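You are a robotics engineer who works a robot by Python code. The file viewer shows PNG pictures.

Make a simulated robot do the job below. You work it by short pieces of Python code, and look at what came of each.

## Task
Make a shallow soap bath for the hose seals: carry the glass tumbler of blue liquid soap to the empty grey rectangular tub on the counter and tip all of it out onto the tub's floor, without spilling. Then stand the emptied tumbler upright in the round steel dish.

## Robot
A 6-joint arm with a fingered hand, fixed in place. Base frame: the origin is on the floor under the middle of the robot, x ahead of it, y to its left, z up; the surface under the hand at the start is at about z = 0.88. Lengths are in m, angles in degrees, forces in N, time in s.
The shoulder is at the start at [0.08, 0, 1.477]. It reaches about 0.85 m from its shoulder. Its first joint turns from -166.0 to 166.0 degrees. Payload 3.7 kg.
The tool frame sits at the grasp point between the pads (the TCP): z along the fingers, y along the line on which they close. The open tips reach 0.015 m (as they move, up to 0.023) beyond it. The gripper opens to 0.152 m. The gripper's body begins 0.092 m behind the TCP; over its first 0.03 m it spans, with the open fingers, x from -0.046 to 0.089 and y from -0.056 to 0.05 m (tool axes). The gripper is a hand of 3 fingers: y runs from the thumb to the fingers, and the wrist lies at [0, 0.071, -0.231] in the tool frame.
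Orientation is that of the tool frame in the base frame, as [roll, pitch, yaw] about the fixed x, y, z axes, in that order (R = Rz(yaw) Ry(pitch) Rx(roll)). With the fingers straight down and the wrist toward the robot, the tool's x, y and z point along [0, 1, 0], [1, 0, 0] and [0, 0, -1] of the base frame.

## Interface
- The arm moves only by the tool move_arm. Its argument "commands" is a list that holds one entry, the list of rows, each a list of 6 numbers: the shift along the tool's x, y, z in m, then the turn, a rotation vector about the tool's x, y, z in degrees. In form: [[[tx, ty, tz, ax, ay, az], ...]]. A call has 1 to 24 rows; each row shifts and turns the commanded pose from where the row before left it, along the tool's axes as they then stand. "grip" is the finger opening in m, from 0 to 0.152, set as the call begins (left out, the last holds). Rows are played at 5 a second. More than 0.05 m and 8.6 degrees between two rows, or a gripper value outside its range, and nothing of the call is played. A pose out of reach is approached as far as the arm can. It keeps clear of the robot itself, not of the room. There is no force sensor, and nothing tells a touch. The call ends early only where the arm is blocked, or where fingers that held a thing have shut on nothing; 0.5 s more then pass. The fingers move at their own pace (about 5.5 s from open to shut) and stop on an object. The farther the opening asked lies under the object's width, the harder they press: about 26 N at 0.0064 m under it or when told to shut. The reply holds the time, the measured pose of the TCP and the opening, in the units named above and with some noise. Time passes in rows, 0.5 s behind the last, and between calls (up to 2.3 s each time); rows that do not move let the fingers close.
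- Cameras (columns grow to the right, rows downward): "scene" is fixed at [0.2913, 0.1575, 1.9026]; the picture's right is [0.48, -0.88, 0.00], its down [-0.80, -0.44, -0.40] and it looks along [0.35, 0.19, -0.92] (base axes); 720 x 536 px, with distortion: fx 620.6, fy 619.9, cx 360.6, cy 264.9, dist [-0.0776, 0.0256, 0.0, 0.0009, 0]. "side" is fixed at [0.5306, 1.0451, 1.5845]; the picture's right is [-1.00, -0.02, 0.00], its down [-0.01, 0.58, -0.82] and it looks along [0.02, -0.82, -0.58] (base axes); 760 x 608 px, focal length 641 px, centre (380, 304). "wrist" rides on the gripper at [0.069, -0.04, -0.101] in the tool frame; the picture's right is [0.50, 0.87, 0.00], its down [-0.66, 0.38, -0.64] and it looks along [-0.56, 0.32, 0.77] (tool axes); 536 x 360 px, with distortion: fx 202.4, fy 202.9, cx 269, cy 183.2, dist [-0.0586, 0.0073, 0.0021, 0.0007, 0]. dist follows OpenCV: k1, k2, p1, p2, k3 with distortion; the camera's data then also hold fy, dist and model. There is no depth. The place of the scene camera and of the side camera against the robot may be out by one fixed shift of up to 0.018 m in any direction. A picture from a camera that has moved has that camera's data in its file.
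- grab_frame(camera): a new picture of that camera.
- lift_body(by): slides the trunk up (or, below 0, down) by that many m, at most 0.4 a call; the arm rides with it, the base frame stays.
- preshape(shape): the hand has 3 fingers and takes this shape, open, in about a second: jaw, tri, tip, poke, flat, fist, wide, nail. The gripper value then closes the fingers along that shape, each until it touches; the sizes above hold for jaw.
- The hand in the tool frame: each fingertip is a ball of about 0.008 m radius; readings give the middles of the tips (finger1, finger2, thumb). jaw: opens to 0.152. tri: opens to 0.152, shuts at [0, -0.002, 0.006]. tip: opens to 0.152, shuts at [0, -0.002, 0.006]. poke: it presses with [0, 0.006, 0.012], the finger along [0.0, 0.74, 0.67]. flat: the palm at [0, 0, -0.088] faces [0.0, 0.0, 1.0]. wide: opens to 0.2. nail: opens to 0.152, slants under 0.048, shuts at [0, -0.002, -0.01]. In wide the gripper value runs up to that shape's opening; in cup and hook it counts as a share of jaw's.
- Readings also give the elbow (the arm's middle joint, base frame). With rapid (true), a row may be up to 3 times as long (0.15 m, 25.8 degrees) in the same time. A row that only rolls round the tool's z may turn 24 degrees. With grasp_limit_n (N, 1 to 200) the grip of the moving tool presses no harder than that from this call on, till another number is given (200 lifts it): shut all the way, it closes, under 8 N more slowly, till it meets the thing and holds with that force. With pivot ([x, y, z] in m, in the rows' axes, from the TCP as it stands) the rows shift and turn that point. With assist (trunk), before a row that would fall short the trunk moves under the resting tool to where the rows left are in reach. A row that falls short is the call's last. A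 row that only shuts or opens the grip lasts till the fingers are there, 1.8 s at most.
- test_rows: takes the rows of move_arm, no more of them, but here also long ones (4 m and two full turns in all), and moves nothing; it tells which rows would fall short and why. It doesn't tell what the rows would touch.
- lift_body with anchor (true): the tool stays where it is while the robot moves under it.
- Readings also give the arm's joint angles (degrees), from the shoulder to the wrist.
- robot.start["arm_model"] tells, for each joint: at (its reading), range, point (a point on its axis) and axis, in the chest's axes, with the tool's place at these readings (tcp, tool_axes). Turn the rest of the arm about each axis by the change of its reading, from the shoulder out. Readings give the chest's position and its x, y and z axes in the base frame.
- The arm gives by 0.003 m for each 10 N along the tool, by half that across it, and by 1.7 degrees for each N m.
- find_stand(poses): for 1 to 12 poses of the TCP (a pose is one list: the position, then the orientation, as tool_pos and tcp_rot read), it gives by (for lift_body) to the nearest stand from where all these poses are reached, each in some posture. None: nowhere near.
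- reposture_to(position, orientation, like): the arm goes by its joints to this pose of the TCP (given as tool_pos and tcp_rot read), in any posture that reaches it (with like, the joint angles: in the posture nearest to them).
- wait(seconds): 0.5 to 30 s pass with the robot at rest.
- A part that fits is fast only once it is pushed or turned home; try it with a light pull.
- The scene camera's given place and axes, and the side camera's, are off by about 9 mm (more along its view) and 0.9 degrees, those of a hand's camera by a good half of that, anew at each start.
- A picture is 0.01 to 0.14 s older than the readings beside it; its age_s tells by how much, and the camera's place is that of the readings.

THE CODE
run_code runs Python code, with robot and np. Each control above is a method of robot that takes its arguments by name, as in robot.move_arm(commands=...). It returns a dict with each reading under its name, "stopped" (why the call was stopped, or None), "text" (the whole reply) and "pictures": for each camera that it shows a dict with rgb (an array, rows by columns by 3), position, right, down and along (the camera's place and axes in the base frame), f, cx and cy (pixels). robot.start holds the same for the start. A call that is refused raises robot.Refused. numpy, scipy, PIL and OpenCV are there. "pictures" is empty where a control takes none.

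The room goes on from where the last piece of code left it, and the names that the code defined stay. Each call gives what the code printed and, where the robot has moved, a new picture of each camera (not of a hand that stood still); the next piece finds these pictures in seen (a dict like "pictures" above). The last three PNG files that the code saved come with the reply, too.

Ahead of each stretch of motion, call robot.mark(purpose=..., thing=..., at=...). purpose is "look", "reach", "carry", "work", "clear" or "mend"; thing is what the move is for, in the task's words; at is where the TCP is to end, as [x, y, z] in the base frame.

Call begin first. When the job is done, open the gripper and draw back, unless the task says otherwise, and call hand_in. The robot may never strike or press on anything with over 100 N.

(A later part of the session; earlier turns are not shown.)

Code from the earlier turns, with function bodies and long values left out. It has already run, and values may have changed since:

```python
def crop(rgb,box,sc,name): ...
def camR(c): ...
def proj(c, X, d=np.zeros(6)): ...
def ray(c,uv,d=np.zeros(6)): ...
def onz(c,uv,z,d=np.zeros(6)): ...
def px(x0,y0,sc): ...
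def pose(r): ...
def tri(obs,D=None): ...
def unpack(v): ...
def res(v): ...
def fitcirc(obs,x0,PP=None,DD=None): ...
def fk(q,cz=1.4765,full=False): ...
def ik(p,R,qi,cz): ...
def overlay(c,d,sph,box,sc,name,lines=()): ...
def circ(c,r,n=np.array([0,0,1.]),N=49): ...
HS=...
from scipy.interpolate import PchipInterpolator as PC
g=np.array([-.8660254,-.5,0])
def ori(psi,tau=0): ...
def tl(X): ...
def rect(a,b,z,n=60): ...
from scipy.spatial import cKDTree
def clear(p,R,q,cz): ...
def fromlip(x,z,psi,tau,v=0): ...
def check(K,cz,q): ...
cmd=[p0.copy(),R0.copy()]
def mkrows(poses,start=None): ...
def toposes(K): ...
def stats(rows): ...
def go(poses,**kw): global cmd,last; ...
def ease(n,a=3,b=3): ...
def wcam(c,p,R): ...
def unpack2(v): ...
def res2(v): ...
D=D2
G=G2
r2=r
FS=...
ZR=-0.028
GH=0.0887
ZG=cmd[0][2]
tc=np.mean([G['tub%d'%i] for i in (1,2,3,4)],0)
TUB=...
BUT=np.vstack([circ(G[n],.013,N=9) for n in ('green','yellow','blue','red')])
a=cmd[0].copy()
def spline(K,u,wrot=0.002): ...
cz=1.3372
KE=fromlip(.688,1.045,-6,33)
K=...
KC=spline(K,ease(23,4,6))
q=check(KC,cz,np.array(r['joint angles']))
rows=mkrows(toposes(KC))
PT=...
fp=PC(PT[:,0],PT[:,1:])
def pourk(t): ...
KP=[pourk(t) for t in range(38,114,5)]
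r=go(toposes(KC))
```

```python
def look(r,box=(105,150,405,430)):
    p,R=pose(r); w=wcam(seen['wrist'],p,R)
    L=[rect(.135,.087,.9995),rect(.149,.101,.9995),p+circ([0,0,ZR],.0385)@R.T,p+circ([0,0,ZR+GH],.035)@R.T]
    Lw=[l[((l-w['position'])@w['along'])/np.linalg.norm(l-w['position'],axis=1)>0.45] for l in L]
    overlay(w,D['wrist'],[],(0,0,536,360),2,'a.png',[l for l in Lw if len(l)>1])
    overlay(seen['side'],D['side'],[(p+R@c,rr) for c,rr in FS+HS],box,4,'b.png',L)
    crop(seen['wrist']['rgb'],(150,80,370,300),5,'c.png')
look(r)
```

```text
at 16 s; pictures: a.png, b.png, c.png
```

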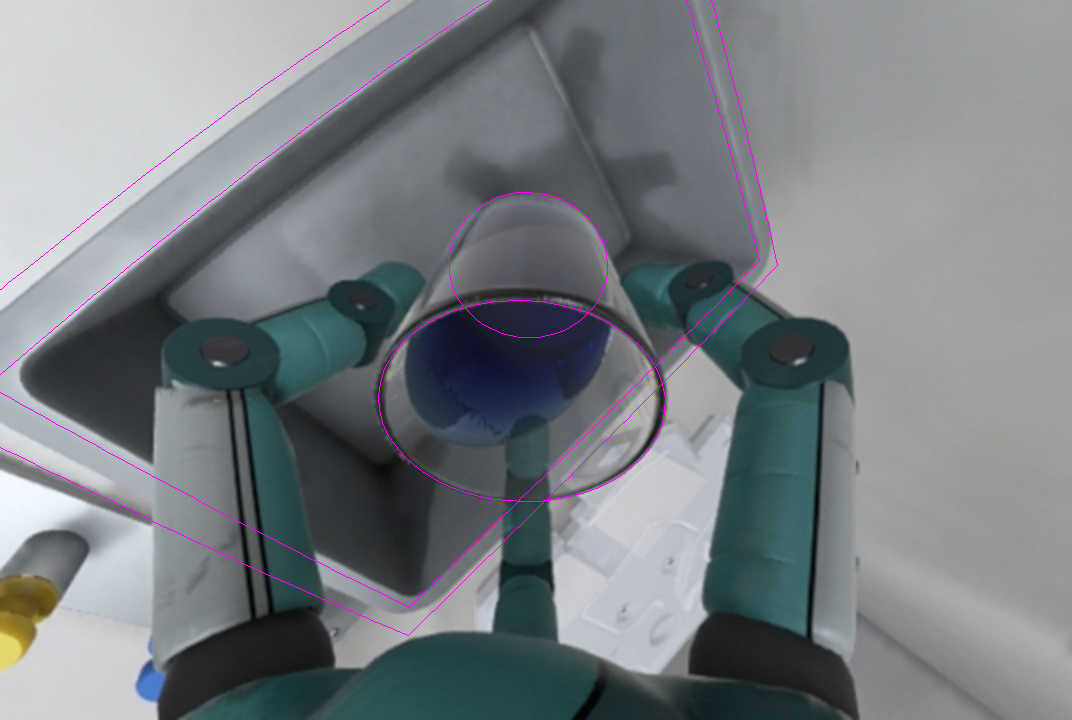

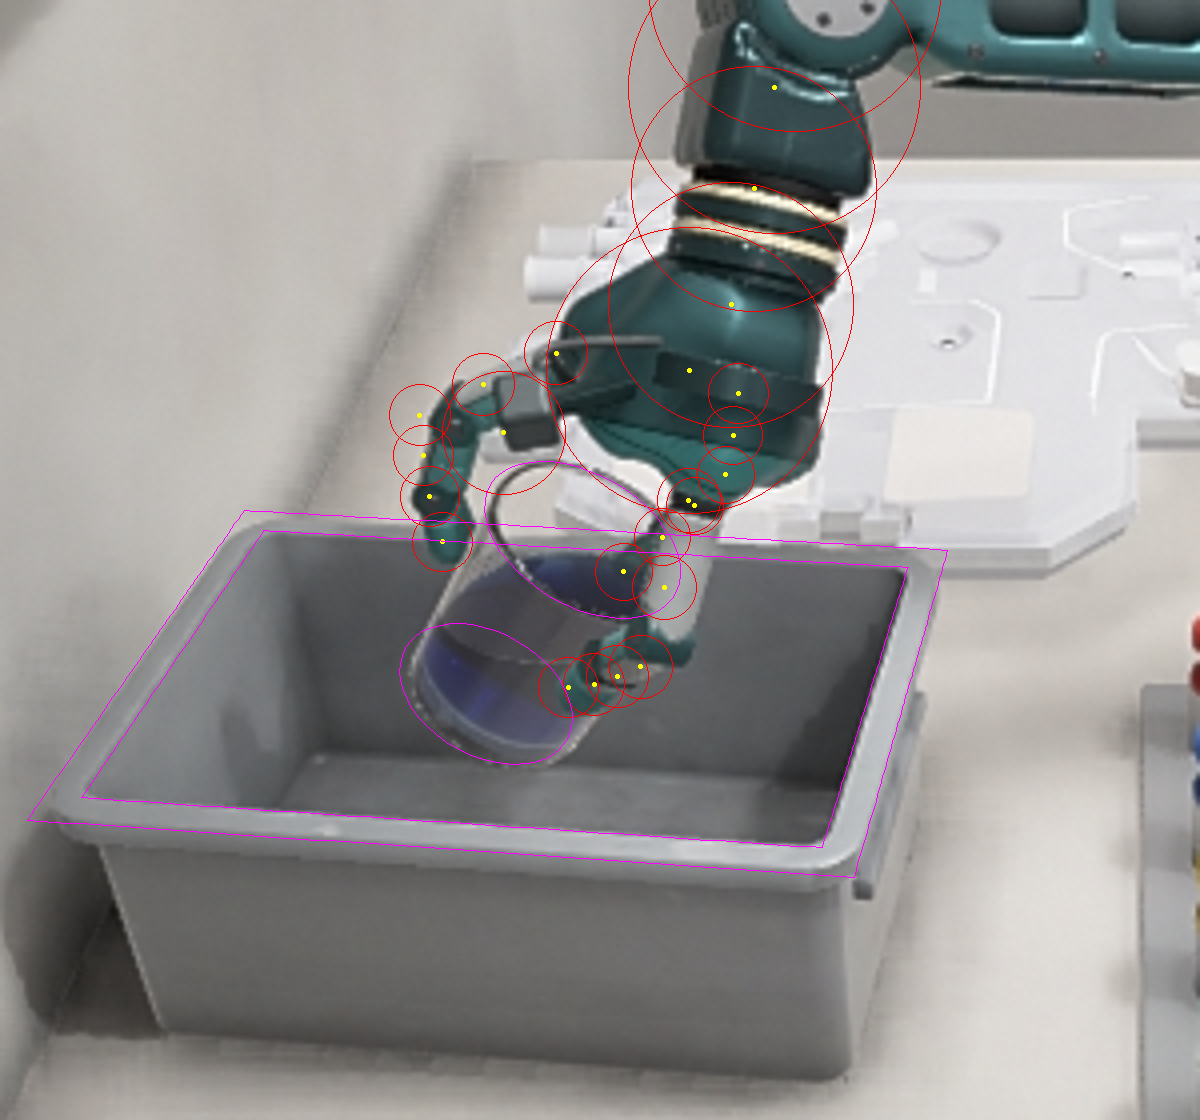

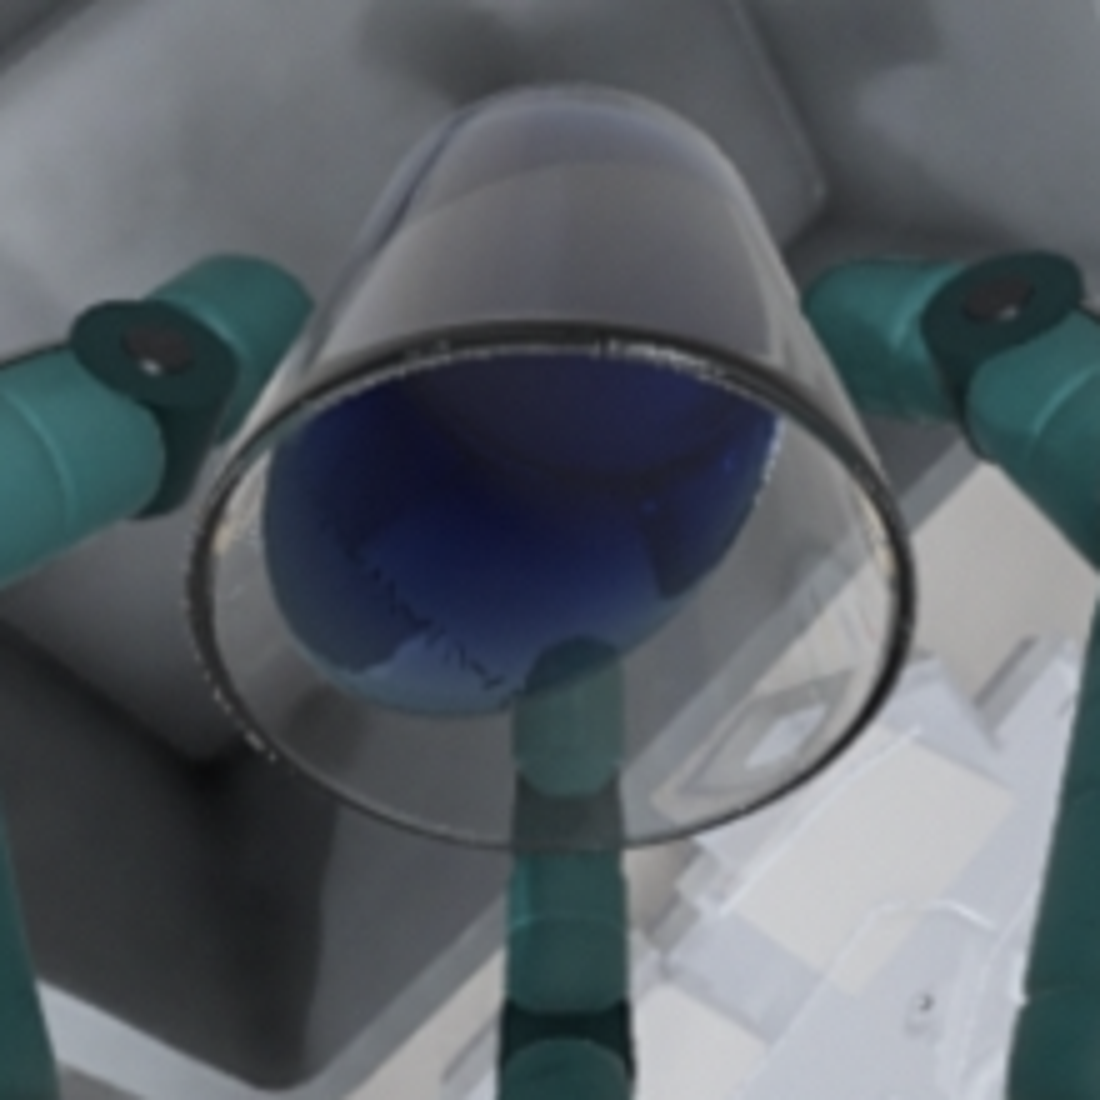

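```python
S3=dict(seen); p3,R3=pose(r); w3=wcam(S3['wrist'],p3,R3)
for z in (.9995,.995,.991):
    print(z)
    for n,uv in dict(Lout=[(0,310),(200,163),(417,0)],Lin=[(60,333),(280,168),(505,0)],near=[(60,413),(150,463),(345,570)],Rin=[(440,575),(500,512)],Rout=[(440,600),(500,538)],farout=[(702,0),(760,200)]).items():
        print(' ',n,tl(onz(w3,np.array(uv)/2,z,D['wrist'])).round(4).tolist())
```

```text
0.9995
  Lout [[-0.1155, 0.0978], [-0.0508, 0.0957], [0.0305, 0.0974]]
  Lin [[-0.1119, 0.0854], [-0.0351, 0.083], [0.0579, 0.0844]]
  near [[-0.1316, 0.0706], [-0.1315, 0.0432], [-0.1327, -0.0429]]
  Rin [[-0.1134, -0.0856], [-0.0705, -0.0832]]
  Rout [[-0.1246, -0.0986], [-0.0809, -0.0968]]
  farout [[0.1435, 0.0467], [0.147, -0.0537]]
0.995
  Lout [[-0.1179, 0.0987], [-0.0513, 0.0965], [0.0325, 0.0982]]
  Lin [[-0.1141, 0.0859], [-0.0351, 0.0834], [0.0607, 0.0849]]
  near [[-0.1345, 0.0707], [-0.1343, 0.0424], [-0.1356, -0.0462]]
  Rin [[-0.1157, -0.0902], [-0.0715, -0.0877]]
  Rout [[-0.1273, -0.1036], [-0.0822, -0.1017]]
  farout [[0.1488, 0.046], [0.1524, -0.0573]]
0.991
  Lout [[-0.12, 0.0994], [-0.0517, 0.0972], [0.0342, 0.0989]]
  Lin [[-0.1161, 0.0864], [-0.0351, 0.0838], [0.0631, 0.0853]]
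  near [[-0.137, 0.0707], [-0.1369, 0.0418], [-0.1381, -0.0491]]
  Rin [[-0.1177, -0.0942], [-0.0725, -0.0917]]
  Rout [[-0.1296, -0.108], [-0.0834, -0.1061]]
  farout [[0.1535, 0.0455], [0.1572, -0.0605]]
at 16 s; pictures: none, as the robot has not moved
```

```python
PT=np.array([[33,.688,1.045,-6,0],[43,.715,1.012,-6,-.002],[55,.74,1.0,-6,-.002],[70,.752,1.0,-6,-.002],[82,.752,1.01,-6,-.002],[90,.75,1.024,-6,-.002],[100,.747,1.045,-6,-.002],[110,.745,1.067,-7,-.002],[120,.745,1.09,-7,-.002]])
fp=PC(PT[:,0],PT[:,1:])
def pourk(t):
    x,z,ps,v=fp(t); return fromlip(x,z,ps,t,v)
KP=[pourk(33+37*t) for t in ease(24,2,2)]
q=check(KP[::3],cz,np.array(r['joint angles'])); rows=mkrows(toposes(KP)); stats(rows)
t=robot.test_rows(commands=[rows])['text']; print(t)
if t.startswith('every row'):
    robot.mark(purpose="work",thing="pour the blue liquid soap into the grey rectangular tub",at=[float(a) for a in pourk(110)[:3]])
    r=go(toposes(KP))
```

```text
[ 0.737  0.259  1.041 -6.    33.561] lip [0.69  0.264 1.043] [-21.  67.  34.  26. -77.  76.] err 0.0 [0.041 0.05  0.19  1.217]
[ 0.75   0.256  1.027 -6.    38.045] lip [0.702 0.261 1.025] [-21.  65.  34.  25. -72.  73.] err 0.0 [0.03  0.048 0.172 1.202]
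[ 0.762  0.254  1.018 -6.    43.091] lip [0.715 0.259 1.012] [-21.  63.  35.  24. -66.  70.] err 0.0 [0.021 0.047 0.155 1.187]
[ 0.774  0.253  1.015 -6.    48.136] lip [0.727 0.258 1.005] [-21.  61.  36.  22. -61.  68.] err 0.0 [0.016 0.047 0.142 1.175]
[ 0.783  0.252  1.014 -6.    53.182] lip [0.737 0.257 1.   ] [-21.  58.  37.  21. -57.  66.] err 0.0 [0.014 0.038 0.129 1.163]
[ 0.788  0.252  1.018 -6.    58.227] lip [0.744 0.256 1.   ] [-22.  55.  41.  20. -53.  64.] err 0.0 [0.013 0.036 0.118 1.148]
[ 0.791  0.252  1.022 -6.    63.273] lip [0.749 0.256 1.   ] [-22.  53.  45.  18. -49.  63.] err 0.0 [0.013 0.038 0.108 1.135]
[ 0.792  0.251  1.025 -6.    68.318] lip [0.752 0.256 1.   ] [-23.  50.  47.  17. -45.  61.] err 0.0 [0.013 0.04  0.095 1.121]
24 steps [0.003 0.005 0.007 0.007 0.006 0.005 0.004 0.004 0.004 0.004 0.004 0.003 0.003 0.002 0.002 0.002 0.002 0.002 0.002 0.001 0.001 0.001 0.001 0.   ] [0.6 1.1 1.7 1.7 1.7 1.7 1.7 1.7 1.7 1.7 1.7 1.7 1.7 1.7 1.7 1.7 1.7 1.7 1.7 1.7 1.7 1.7 1.1 0.6]
every row is in reach
fingertips at the last pose, as now bent (base frame): [[0.812, 0.25, 1.065], [0.787, 0.216, 1.005], [0.794, 0.29, 1.004]]
t: 21.5
tool_pos: [0.792, 0.2503, 1.0259]
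tcp_rot: [126.4, -54.5, 53.0]
finger_gap: 0.0695
shape: jaw
fingertips: [[0.0368, 0.0207, 0.0065], [-0.0358, 0.0214, 0.0062], [0.0004, -0.0442, 0.0055]]
joint angles: [-22.9, 49.0, 0.0, 48.5, 16.2, -43.8, 60.8]
elbow: [0.3404, 0.1096, 1.1387]
joints allow a turn about the tool's z of: [50.0, -50.0]
trunk travel left (down, up): [-0.698, 0.142]
chest position: [-0.0001, 0.0008, 1.3376]
chest axes: [[1.0, 0.0, -0.0007], [0.0, 1.0, -0.0003], [0.0007, 0.0003, 1.0]]
stopped None err [ 0.0007 -0.0012 -0.0007] [ 0.1461  0.1429 -0.0747]
at 22 s; pictures: scene, wrist, side
```

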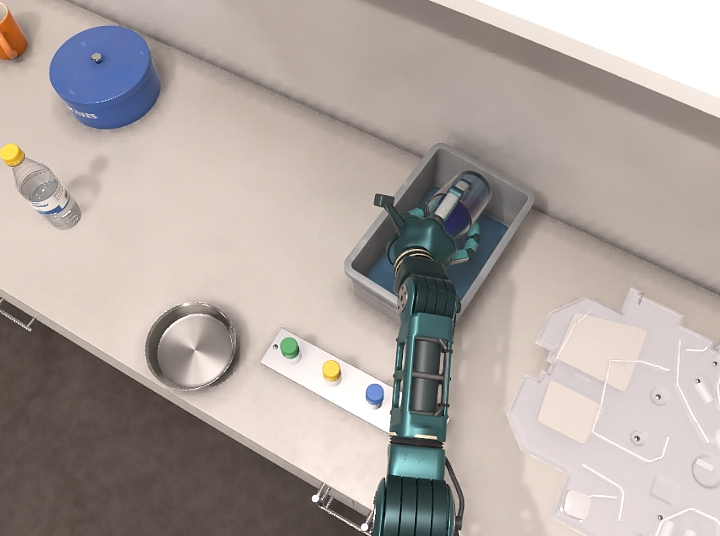

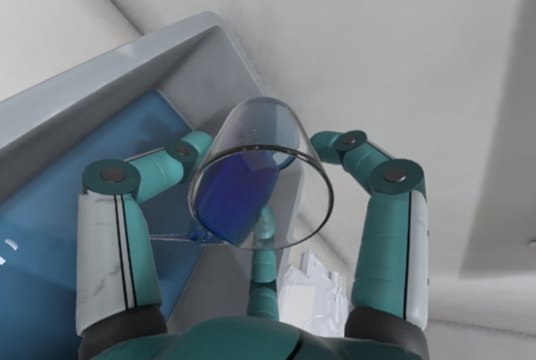

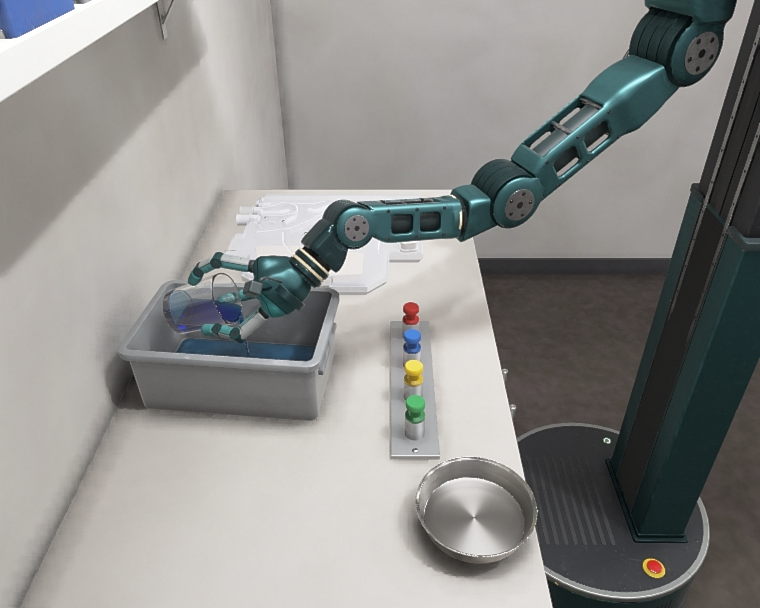

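```python
KP=[pourk(70+40*t) for t in ease(24,2,2)]
q=check(KP[2::3],cz,np.array(r['joint angles'])); rows=mkrows(toposes(KP)); stats(rows)
t=robot.test_rows(commands=[rows])['text']; print(t)
if t.startswith('every row'):
    r=go(toposes(KP))
```

```text
[ 0.79   0.252  1.03  -6.    73.636] lip [0.752 0.256 1.001] [-23.  47.  51.  15. -41.  60.] err 0.0 [0.013 0.044 0.083 1.106]
[ 0.787  0.252  1.039 -6.    79.091] lip [0.752 0.256 1.007] [-24.  44.  53.  13. -36.  58.] err 0.0 [0.015 0.048 0.075 1.094]
[ 0.783  0.252  1.049 -6.    84.545] lip [0.752 0.256 1.014] [-25.  42.  55.  12. -31.  57.] err 0.0 [0.018 0.051 0.068 1.083]
[ 0.778  0.253  1.062 -6.    90.   ] lip [0.75  0.256 1.024] [-25.  40.  58.  10. -27.  55.] err 0.0 [0.022 0.058 0.065 1.075]
[ 0.772  0.254  1.076 -6.    95.455] lip [0.748 0.256 1.035] [-26.  38.  59.   9. -22.  53.] err 0.0 [0.021 0.071 0.062 1.067]
[  0.767   0.254   1.09   -6.023 100.909] lip [0.747 0.256 1.047] [-26.  37.  59.   9. -16.  51.] err 0.0 [0.021 0.081 0.059 1.061]
[  0.761   0.254   1.104  -6.699 106.364] lip [0.745 0.256 1.059] [-26.  37.  58.   5. -10.  52.] err 0.0 [0.021 0.09  0.056 1.057]
[  0.758   0.255   1.113  -7.    110.   ] lip [0.745 0.256 1.067] [-27.  37.  57.   2.  -6.  52.] err 0.0 [0.021 0.096 0.054 1.056]
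24 steps [0.001 0.001 0.002 0.003 0.003 0.003 0.003 0.003 0.004 0.005 0.005 0.005 0.005 0.005 0.005 0.005 0.005 0.005 0.005 0.005 0.005 0.005 0.003 0.002] [0.6 1.2 1.8 1.8 1.8 1.8 1.8 1.8 1.8 1.8 1.8 1.8 1.8 1.8 1.8 1.8 1.8 1.8 1.8 1.8 1.8 1.8 1.2 0.6]
every row is in reach
fingertips at the last pose, as now bent (base frame): [[0.75, 0.256, 1.155], [0.767, 0.218, 1.096], [0.776, 0.291, 1.095]]
t: 27.2
tool_pos: [0.7584, 0.2551, 1.1139]
tcp_rot: [53.7, -54.7, 114.0]
finger_gap: 0.0695
shape: jaw
fingertips: [[0.0368, 0.0207, 0.0065], [-0.0358, 0.0214, 0.0062], [0.0004, -0.0442, 0.0055]]
joint angles: [-26.6, 36.9, 0.0, 56.8, 3.8, -5.9, 50.9]
elbow: [0.2901, 0.1046, 1.0865]
joints allow a turn about the tool's z of: [0.0, -90.0]
trunk travel left (down, up): [-0.698, 0.142]
chest position: [-0.0004, 0.0007, 1.3376]
chest axes: [[1.0, 0.0, -0.0005], [0.0, 1.0, -0.0002], [0.0005, 0.0002, 1.0]]
stopped None err [0.0004 0.0003 0.0011] [ 0.2696 -0.0378  0.1559]
at 28 s; pictures: scene, wrist, side
```

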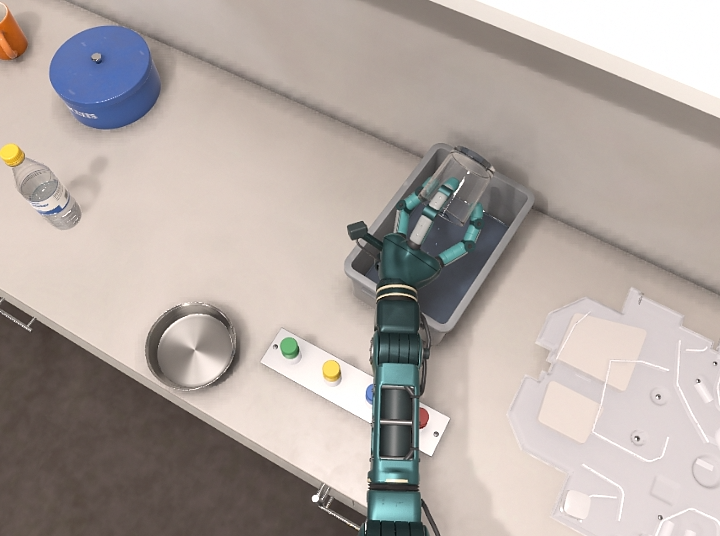

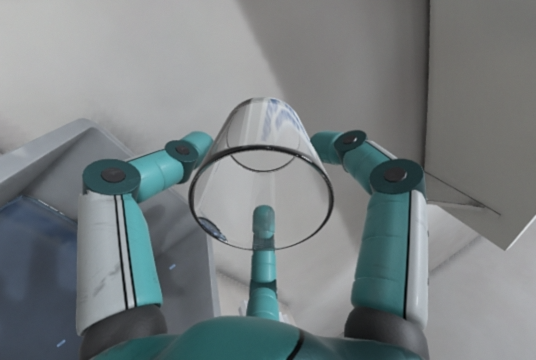

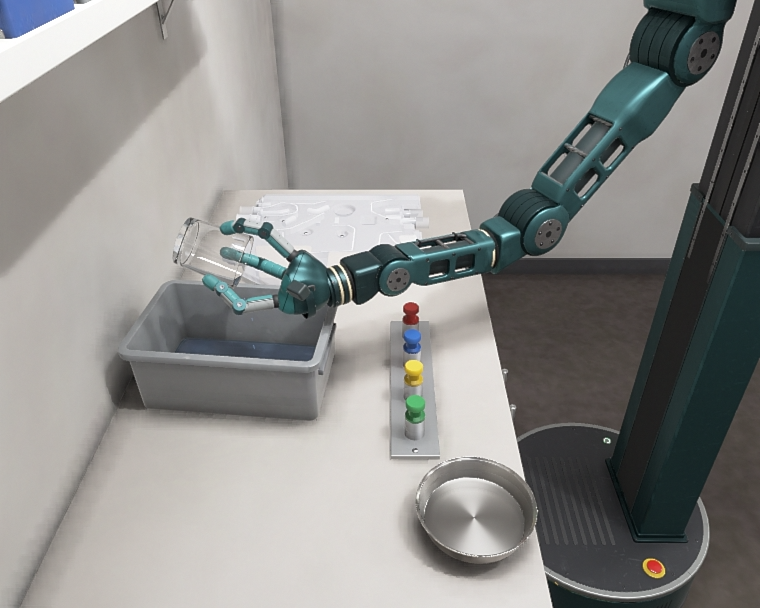

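```python
crop(seen['wrist']['rgb'],(150,80,370,300),4,'a.png')
r=robot.wait(seconds=2.5); print(r['text'])
f=robot.grab_frame(camera='wrist'); crop(f['pictures']['wrist']['rgb'],(150,80,370,300),4,'b.png')
```

```text
t: 30.8
tool_pos: [0.7585, 0.2553, 1.1139]
tcp_rot: [53.7, -54.7, 114.0]
finger_gap: 0.0695
shape: jaw
fingertips: [[0.0368, 0.0207, 0.0065], [-0.0358, 0.0214, 0.0062], [0.0004, -0.0442, 0.0055]]
joint angles: [-26.6, 36.9, 0.0, 56.8, 3.9, -5.9, 50.9]
elbow: [0.2901, 0.1046, 1.0865]
trunk travel left (down, up): [-0.698, 0.142]
chest position: [-0.0003, 0.0008, 1.3376]
chest axes: [[1.0, 0.0, -0.0005], [0.0, 1.0, -0.0002], [0.0005, 0.0002, 1.0]]
at 31 s; pictures: scene, wrist, side, a.png, b.png
```

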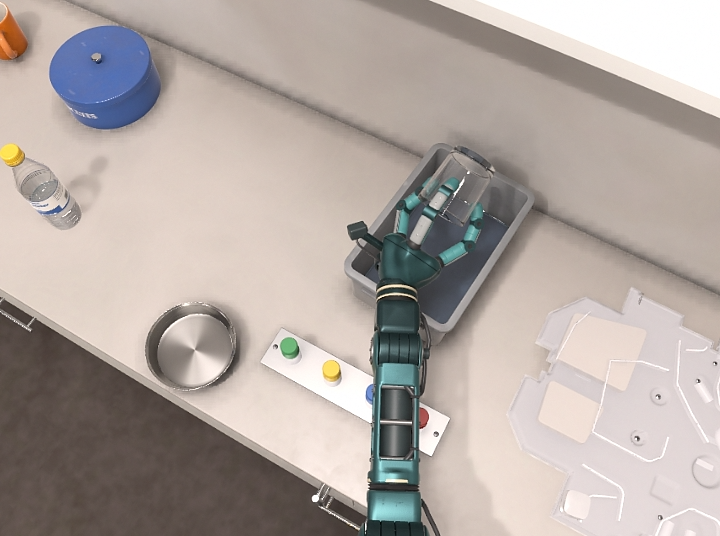

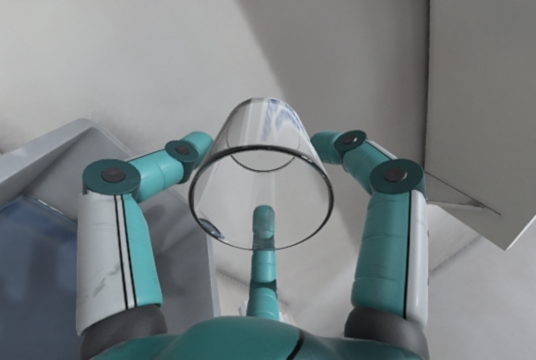

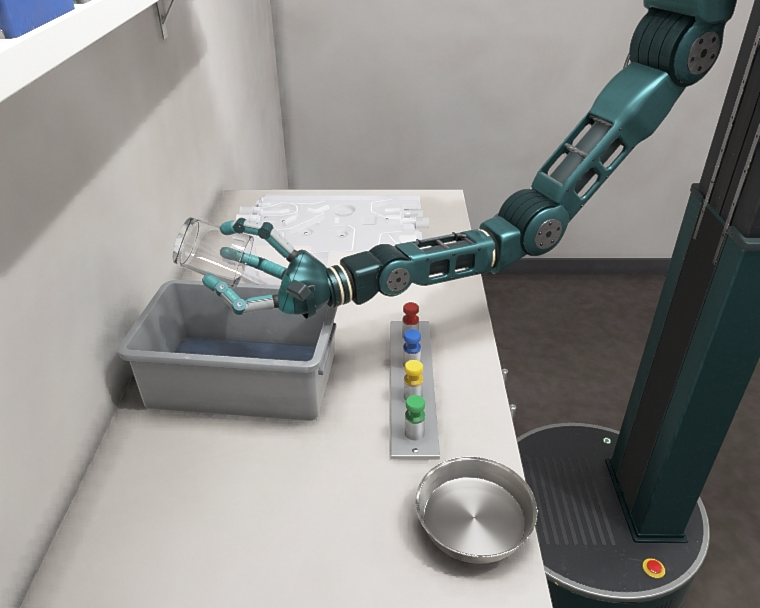

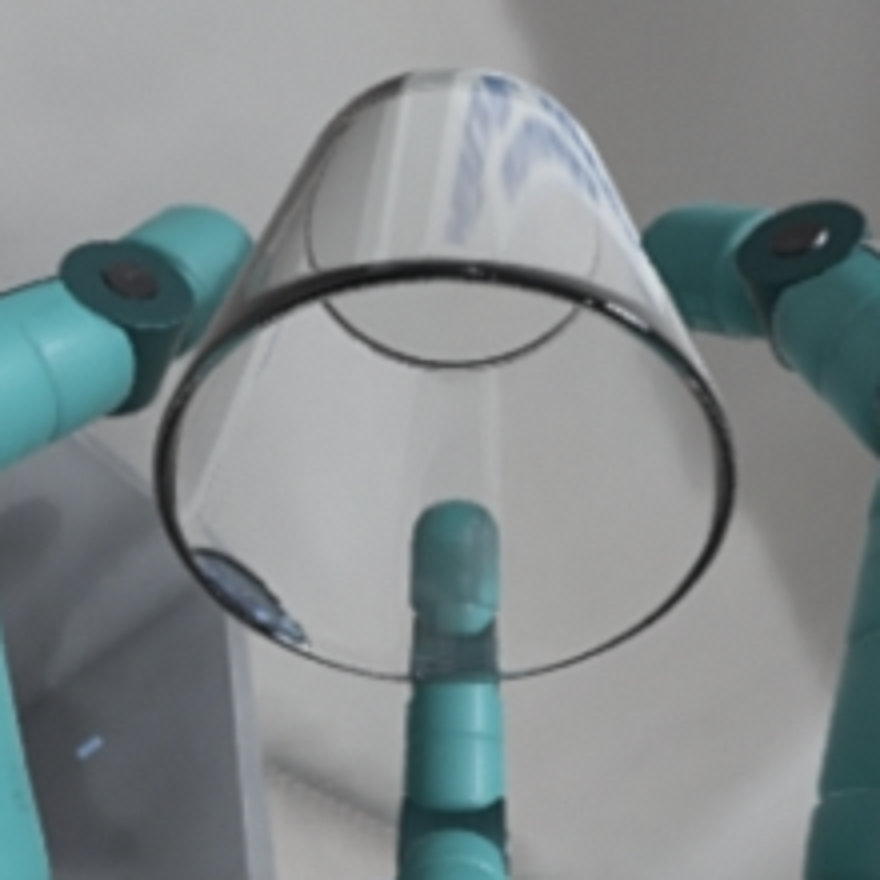

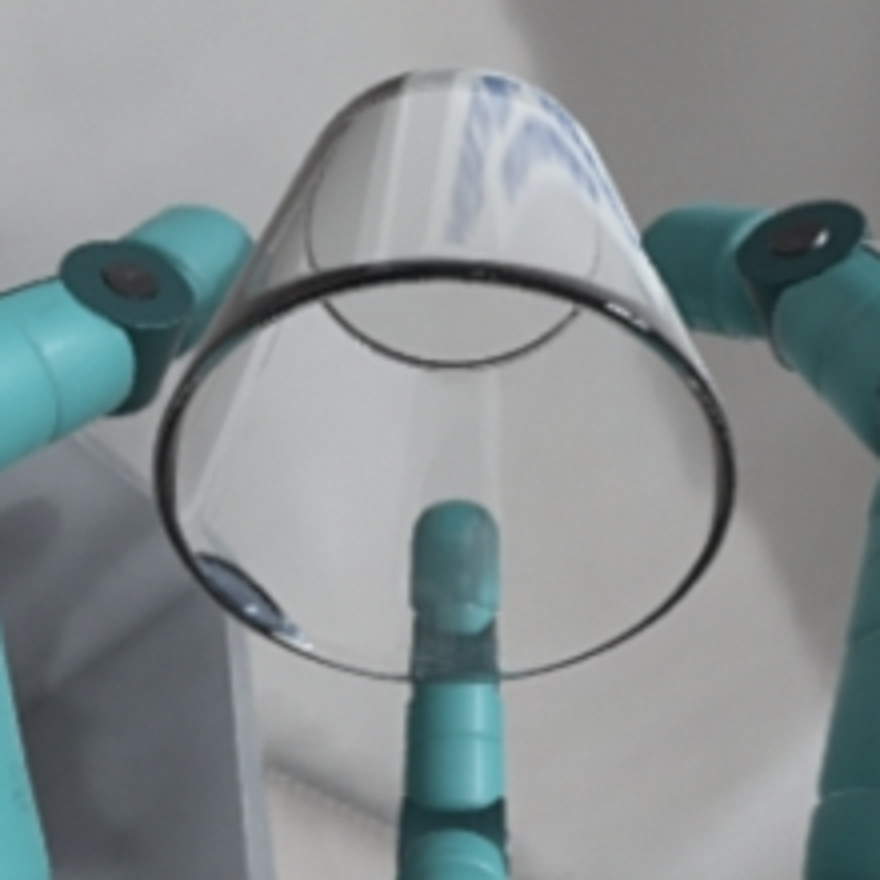

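```python
ds=np.array([.4125,.5326])
K=[pourk(110),fromlip(.73,1.068,-7,90,0),fromlip(.70,1.075,-8,70,.003),[.68,.285,1.105,-11,46],[.59,.35,1.105,-17,23],[.49,.445,1.075,-23,7],[.43,.512,1.035,-26,1],[*ds,0.995,-27,0]]
KR=spline(K,ease(24,3,4),wrot=0.003)
q=check(KR,cz,np.array(r['joint angles'])); rows=mkrows(toposes(KR)); stats(rows)
print(robot.test_rows(commands=[rows])['text'])
check([[*ds,.952,-27,0],[*ds,1.05,-27,0]],cz,q)
```

```text
[  0.758   0.255   1.112  -7.    107.354] lip [0.743 0.257 1.067] [-27.  36.  60.   1. -11.  55.] err 0.0 [0.027 0.096 0.061 1.057]
[  0.758   0.255   1.11   -7.    102.061] lip [0.739 0.258 1.067] [-27.  36.  65.   1. -20.  58.] err 0.0 [0.038 0.097 0.077 1.063]
[ 0.758  0.256  1.108 -7.    94.117] lip [0.733 0.259 1.067] [-27.  37.  70.   2. -32.  61.] err 0.0 [0.053 0.098 0.101 1.075]
[ 0.755  0.257  1.105 -7.142 83.605] lip [0.723 0.261 1.069] [-27.  39.  74.   4. -47.  66.] err 0.0 [0.066 0.095 0.122 1.095]
[ 0.744  0.259  1.102 -7.731 73.688] lip [0.707 0.264 1.073] [-27.  42.  76.   6. -60.  71.] err 0.0 [0.071 0.086 0.136 1.107]
[ 0.73   0.263  1.102 -8.482 64.373] lip [0.688 0.27  1.079] [-27.  45.  78.   8. -72.  77.] err 0.0 [0.078 0.081 0.151 1.122]
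[ 0.71   0.271  1.103 -9.413 56.286] lip [0.666 0.278 1.087] [-28.  48.  78.  10. -81.  82.] err 0.0 [0.08  0.074 0.167 1.136]
[  0.689   0.28    1.105 -10.485  49.029] lip [0.644 0.289 1.094] [-29.  51.  78.  11. -88.  88.] err 0.0 [0.08  0.067 0.182 1.148]
[  0.668   0.292   1.105 -11.725  42.24 ] lip [0.622 0.301 1.1  ] [-30.  53.  76.  13. -93.  94.] err 0.0 [0.079 0.058 0.196 1.16 ]
[  0.646   0.306   1.105 -13.149  36.12 ] lip [0.6   0.317 1.105] [-31.  55.  75.  15. -97. 100.] err 0.0 [0.077 0.046 0.207 1.171]
[  0.625   0.322   1.105 -14.655  30.614] lip [0.579 0.334 1.109] [-33.  57.  73.  17. -99. 105.] err 0.0 [0.078 0.035 0.215 1.181]
[  0.603   0.339   1.105 -16.158  25.652] lip [0.558 0.352 1.114] [ -34.   58.   71.   19. -100.  111.] err 0.0 [0.082 0.038 0.222 1.188]
[  0.581   0.358   1.105 -17.583  21.208] lip [0.537 0.372 1.117] [ -36.   59.   70.   21. -101.  116.] err 0.0 [0.093 0.049 0.228 1.194]
[  0.559   0.377   1.101 -18.948  17.231] lip [0.516 0.392 1.116] [ -38.   60.   69.   22. -101.  121.] err 0.0 [0.099 0.053 0.231 1.196]
[  0.538   0.397   1.095 -20.251  13.687] lip [0.496 0.412 1.113] [-40.  60.  67.  23. -99. 125.] err 0.0 [0.096 0.056 0.232 1.197]
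[  0.517   0.418   1.087 -21.488  10.542] lip [0.477 0.433 1.107] [-42.  60.  66.  24. -98. 129.] err 0.0 [0.1   0.072 0.233 1.196]
[  0.496   0.438   1.078 -22.656   7.774] lip [0.458 0.455 1.1  ] [-44.  60.  64.  25. -95. 133.] err 0.0 [0.109 0.067 0.232 1.195]
[  0.476   0.46    1.069 -23.728   5.375] lip [0.438 0.476 1.093] [-46.  60.  62.  25. -92. 136.] err 0.0 [0.111 0.064 0.232 1.195]
[  0.456   0.482   1.058 -24.685   3.295] lip [0.42  0.498 1.084] [-48.  60.  59.  25. -89. 138.] err 0.0 [0.113 0.07  0.232 1.195]
[  0.438   0.503   1.044 -25.586   1.595] lip [0.403 0.52  1.071] [-51.  60.  56.  25. -85. 140.] err 0.0 [0.113 0.084 0.232 1.195]
[  0.425   0.518   1.028 -26.264   0.682] lip [0.39  0.535 1.055] [-52.  59.  53.  25. -81. 141.] err 0.0 [0.114 0.098 0.231 1.192]
[  0.418   0.526   1.012 -26.663   0.246] lip [0.384 0.543 1.04 ] [-53.  59.  50.  25. -77. 141.] err 0.0 [0.114 0.107 0.229 1.185]
[  0.414   0.53    1.001 -26.892   0.06 ] lip [0.38  0.548 1.029] [-54.  59.  48.  25. -75. 141.] err 0.0 [0.114 0.113 0.225 1.181]
[  0.412   0.533   0.995 -27.      0.   ] lip [0.378 0.55  1.023] [-54.  59.  47.  25. -74. 141.] err 0.0 [0.113 0.115 0.222 1.179]
24 steps [0.001 0.002 0.003 0.004 0.011 0.015 0.021 0.023 0.024 0.026 0.027 0.028 0.029 0.029 0.03  0.03  0.031 0.031 0.031 0.031 0.025 0.019 0.013 0.006] [ 2.6  5.3  7.9 10.5  9.9  9.3  8.1  7.3  6.9  6.3  5.7  5.2  4.7  4.2  3.8  3.4  3.   2.6  2.3  1.9  1.1  0.6  0.3  0.1]
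every row is in reach
fingertips at the last pose, as now bent (base frame): [[0.451, 0.514, 0.99], [0.378, 0.51, 0.99], [0.411, 0.577, 0.99]]
[  0.412   0.533   0.952 -27.      0.   ] lip [0.378 0.55  0.98 ] [-54.  58.  39.  26. -66. 137.] err 0.0 [0.098 0.113 0.194 1.161]
[  0.412   0.533   1.05  -27.      0.   ] lip [0.378 0.55  1.078] [-54.  62.  52.  24. -81. 144.] err 0.0 [0.141 0.122 0.25  1.208]
at 31 s; pictures: scene, wrist, side
```

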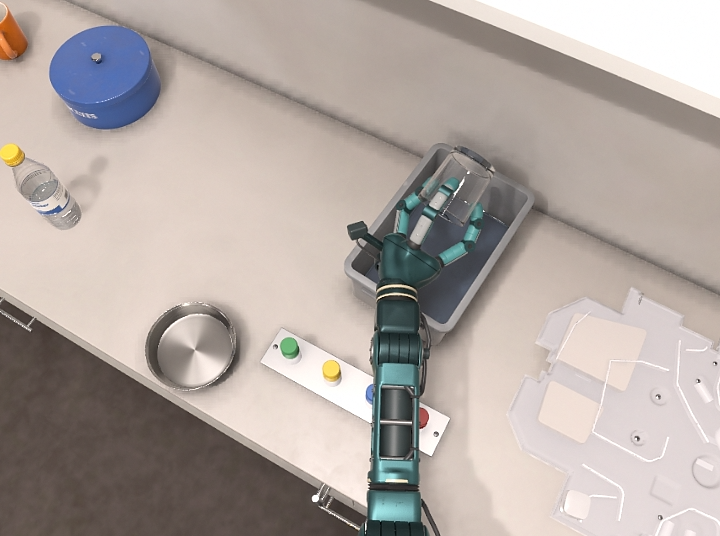

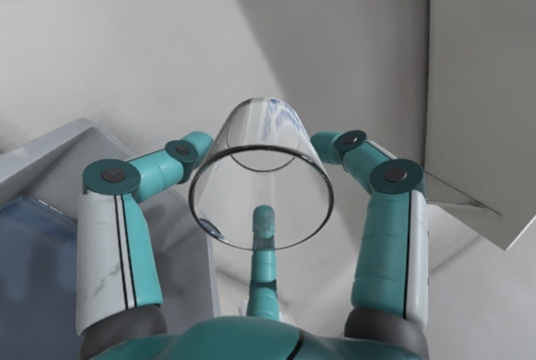

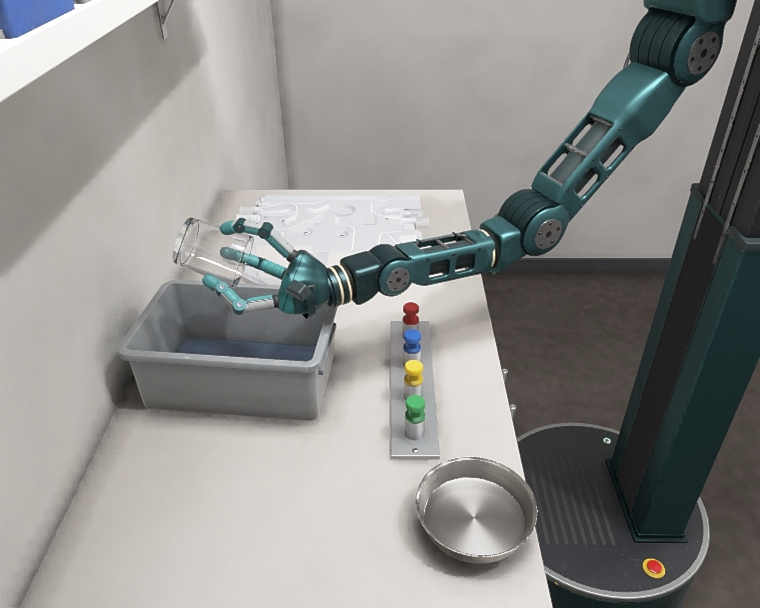

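```python
KR=spline(K,ease(24,2,3),wrot=0.0055)
rows=mkrows(toposes(KR)); stats(rows)
q=np.array(r['joint angles']); cl=[]
for k in KR:
    q,e=ik(k[:3],ori(*k[3:]),q,cz); cl.append([*clear(k[:3],ori(*k[3:]),q,cz),-e])
cl=np.min(cl,0); print(cl)
t=robot.test_rows(commands=[rows])['text']; print(t)
if t.startswith('every row') and cl[:3].min()>0.025 and np.linalg.norm(np.array(rows)[:,3:],axis=1).max()<8.55:
    robot.mark(purpose="carry",thing="emptied tumbler to the round steel dish",at=[float(ds[0]),float(ds[1]),0.952])
    r=go(toposes(KR))
```

```text
24 steps [0.001 0.002 0.002 0.002 0.006 0.009 0.011 0.015 0.019 0.021 0.022 0.025 0.027 0.028 0.03  0.032 0.034 0.035 0.036 0.037 0.038 0.029 0.02  0.01 ] [2.4 4.9 7.3 7.3 7.3 7.2 7.1 6.8 6.5 6.3 6.1 5.8 5.5 5.2 4.9 4.5 4.1 3.7 3.3 2.8 2.3 1.2 0.5 0.2]
[ 0.0263  0.0353  0.0609  1.0573 -0.    ]
every row is in reach
fingertips at the last pose, as now bent (base frame): [[0.451, 0.514, 0.99], [0.378, 0.51, 0.99], [0.41, 0.577, 0.99]]
t: 35.9
tool_pos: [0.4122, 0.5338, 0.9961]
tcp_rot: [180.0, 0.0, 3.0]
finger_gap: 0.0694
shape: jaw
fingertips: [[0.0368, 0.0207, 0.0065], [-0.0358, 0.0214, 0.0062], [-0.0006, -0.0434, 0.0051]]
joint angles: [-54.0, 58.5, 0.0, 47.4, 24.9, -74.2, 141.0]
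elbow: [0.2608, 0.2507, 1.1885]
joints allow a turn about the tool's z of: [20.0, -20.0]
trunk travel left (down, up): [-0.698, 0.142]
chest position: [-0.0006, 0.0013, 1.3376]
chest axes: [[1.0, 0.0, -0.0003], [0.0, 1.0, -0.0006], [0.0003, 0.0006, 1.0]]
stopped None err [-0.0003  0.0012  0.0011] [0. 0. 0.]
at 36 s; pictures: scene, wrist, side
```

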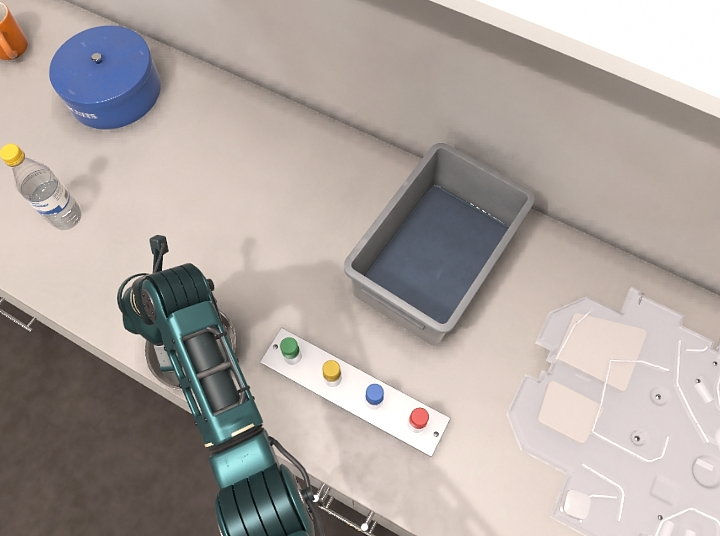

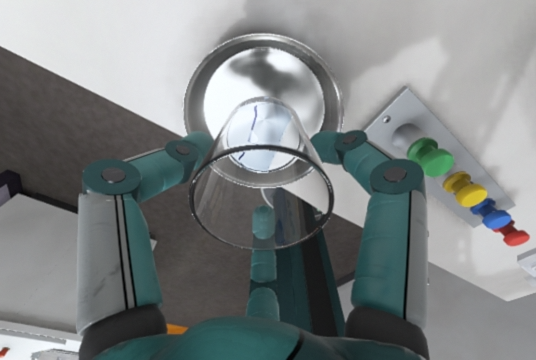

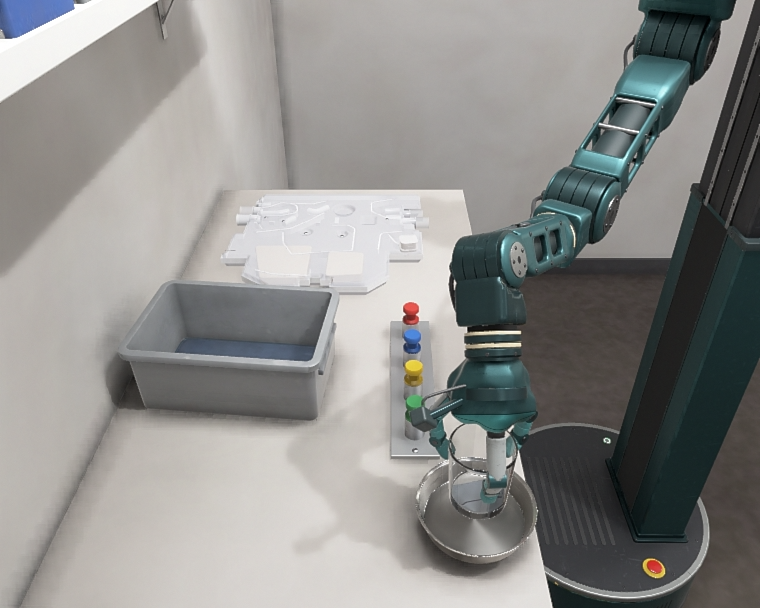

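```python
S4=dict(seen); p4,R4=pose(r); p4=(p4+cmd[0])/2; w4=wcam(S4['wrist'],p4,R4)
L=[circ([*ds,.9217],.0743),circ([*ds,.892],.0626),p4+circ([0,0,ZR],.0385)@R4.T,p4+circ([0,0,ZR+GH],.035)@R4.T]
overlay(w4,D['wrist'],[(G[n],.001) for n in ('pA','screw','green','yellow')],(160,20,500,270),3,'a.png',L)
crop(S4['side']['rgb'],(400,400,560,580),6,'b.png')
crop(S4['wrist']['rgb'],(170,20,360,260),5,'c.png')
```

```text
at 36 s; pictures: a.png, b.png, c.png
```

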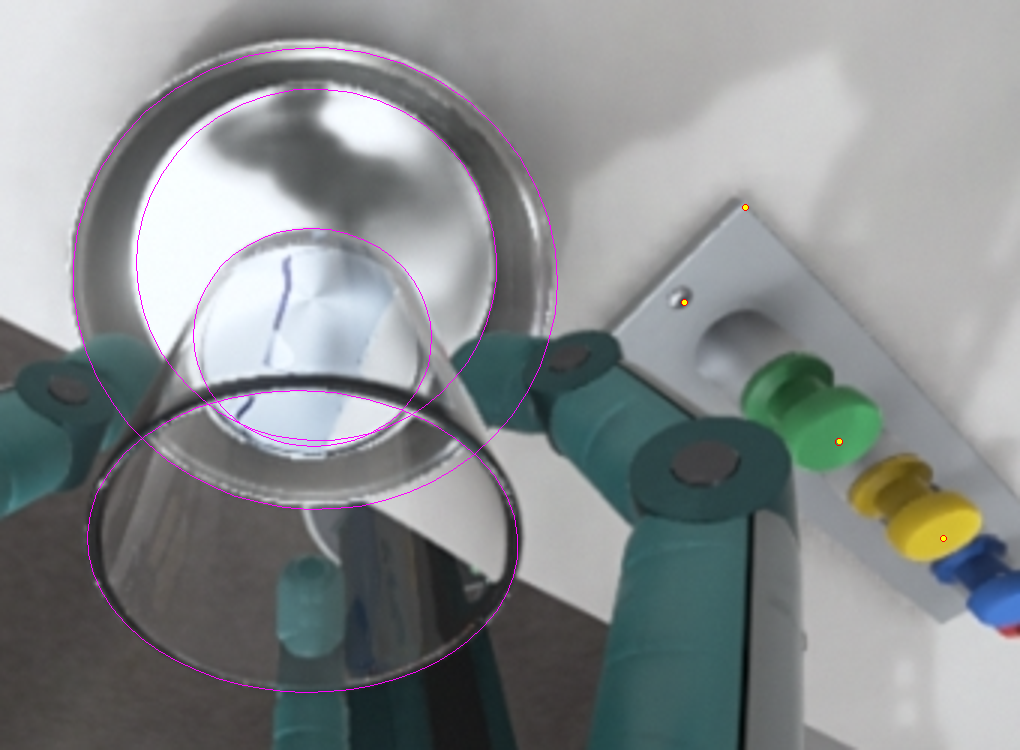

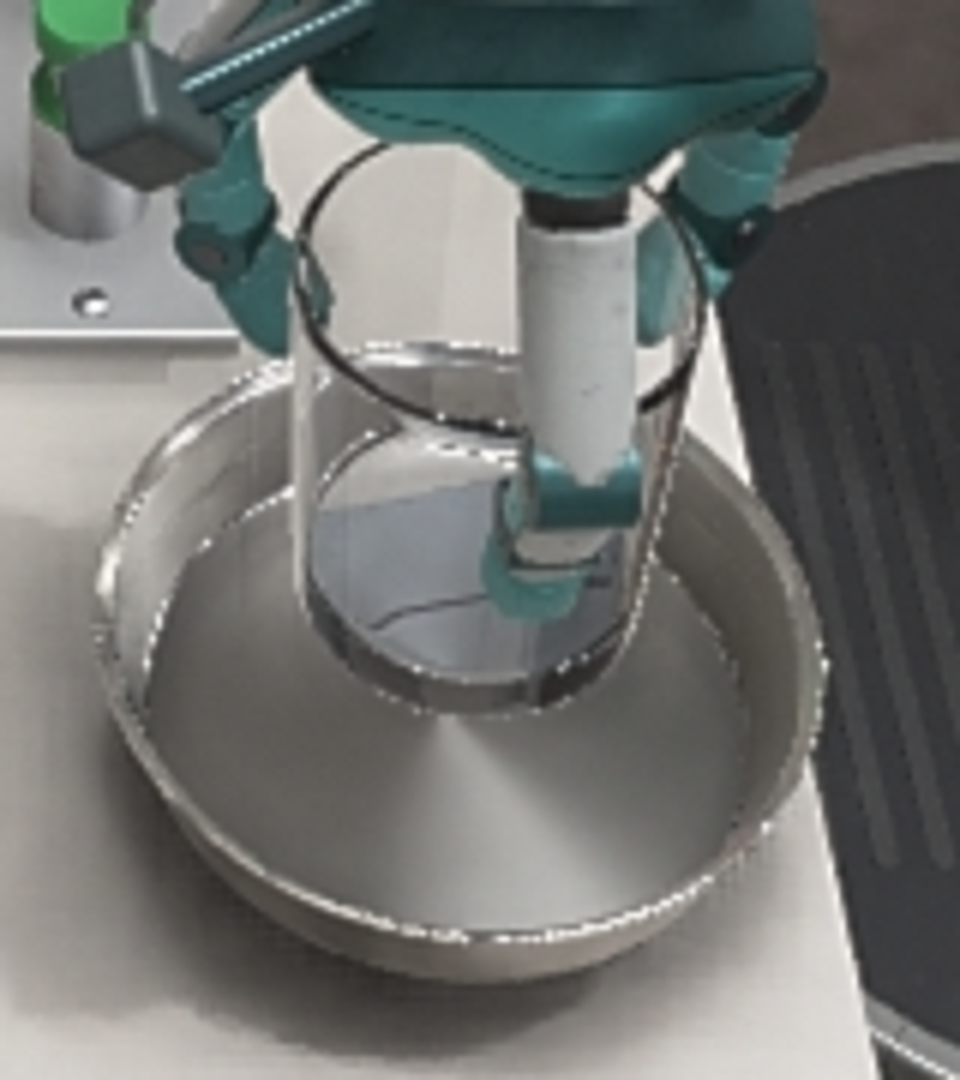

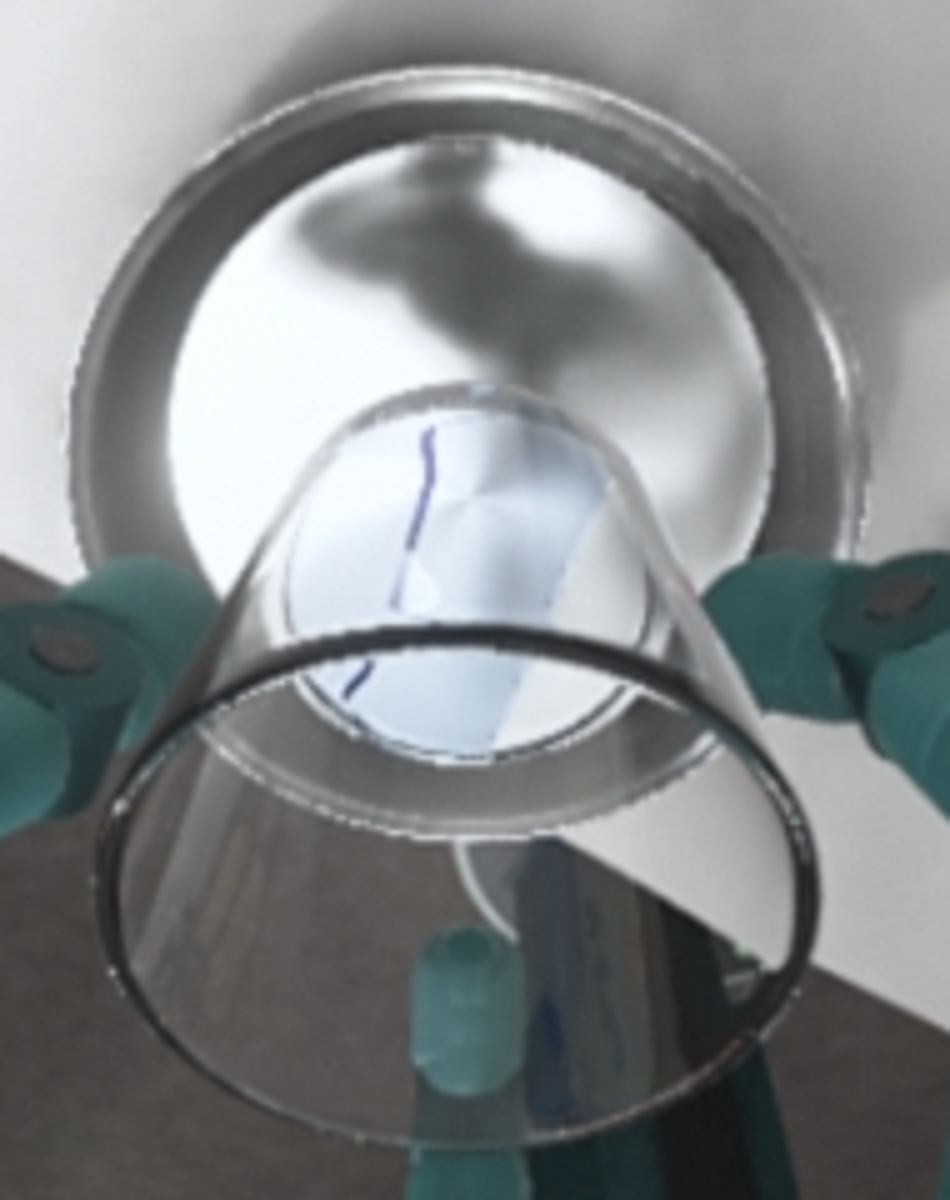

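```python
a=cmd[0].copy(); b=np.array([ds[0],ds[1]+0.0005,0.9515])
r=go([(a+(b-a)*t,cmd[1]) for t in ease(9,1,5)])
print(fk(r['joint angles'],cz)[0], 'at grasp',fk(r2['joint angles'],cz)[0],ZG)
```

```text
t: 37.9
tool_pos: [0.4126, 0.5333, 0.9576]
tcp_rot: [-179.8, -0.3, 3.0]
finger_gap: 0.0694
shape: jaw
fingertips: [[0.0368, 0.0207, 0.0065], [-0.0358, 0.0214, 0.0062], [-0.0006, -0.0434, 0.0051]]
joint angles: [-54.0, 57.9, 0.0, 39.8, 26.1, -66.8, 137.3]
elbow: [0.2617, 0.2489, 1.1864]
joints allow a turn about the tool's z of: [20.0, -10.0]
trunk travel left (down, up): [-0.698, 0.142]
chest position: [-0.0, -0.0004, 1.3383]
chest axes: [[1.0, 0.0001, 0.0006], [-0.0001, 1.0, 0.0005], [-0.0006, -0.0005, 1.0]]
stopped None err [0.0001 0.0002 0.0061] [ 0.2154 -0.2891  0.0005]
[0.4126 0.5333 0.9555] at grasp [0.3721 0.3599 0.9433] 0.9435
at 38 s; pictures: scene, wrist, side
```

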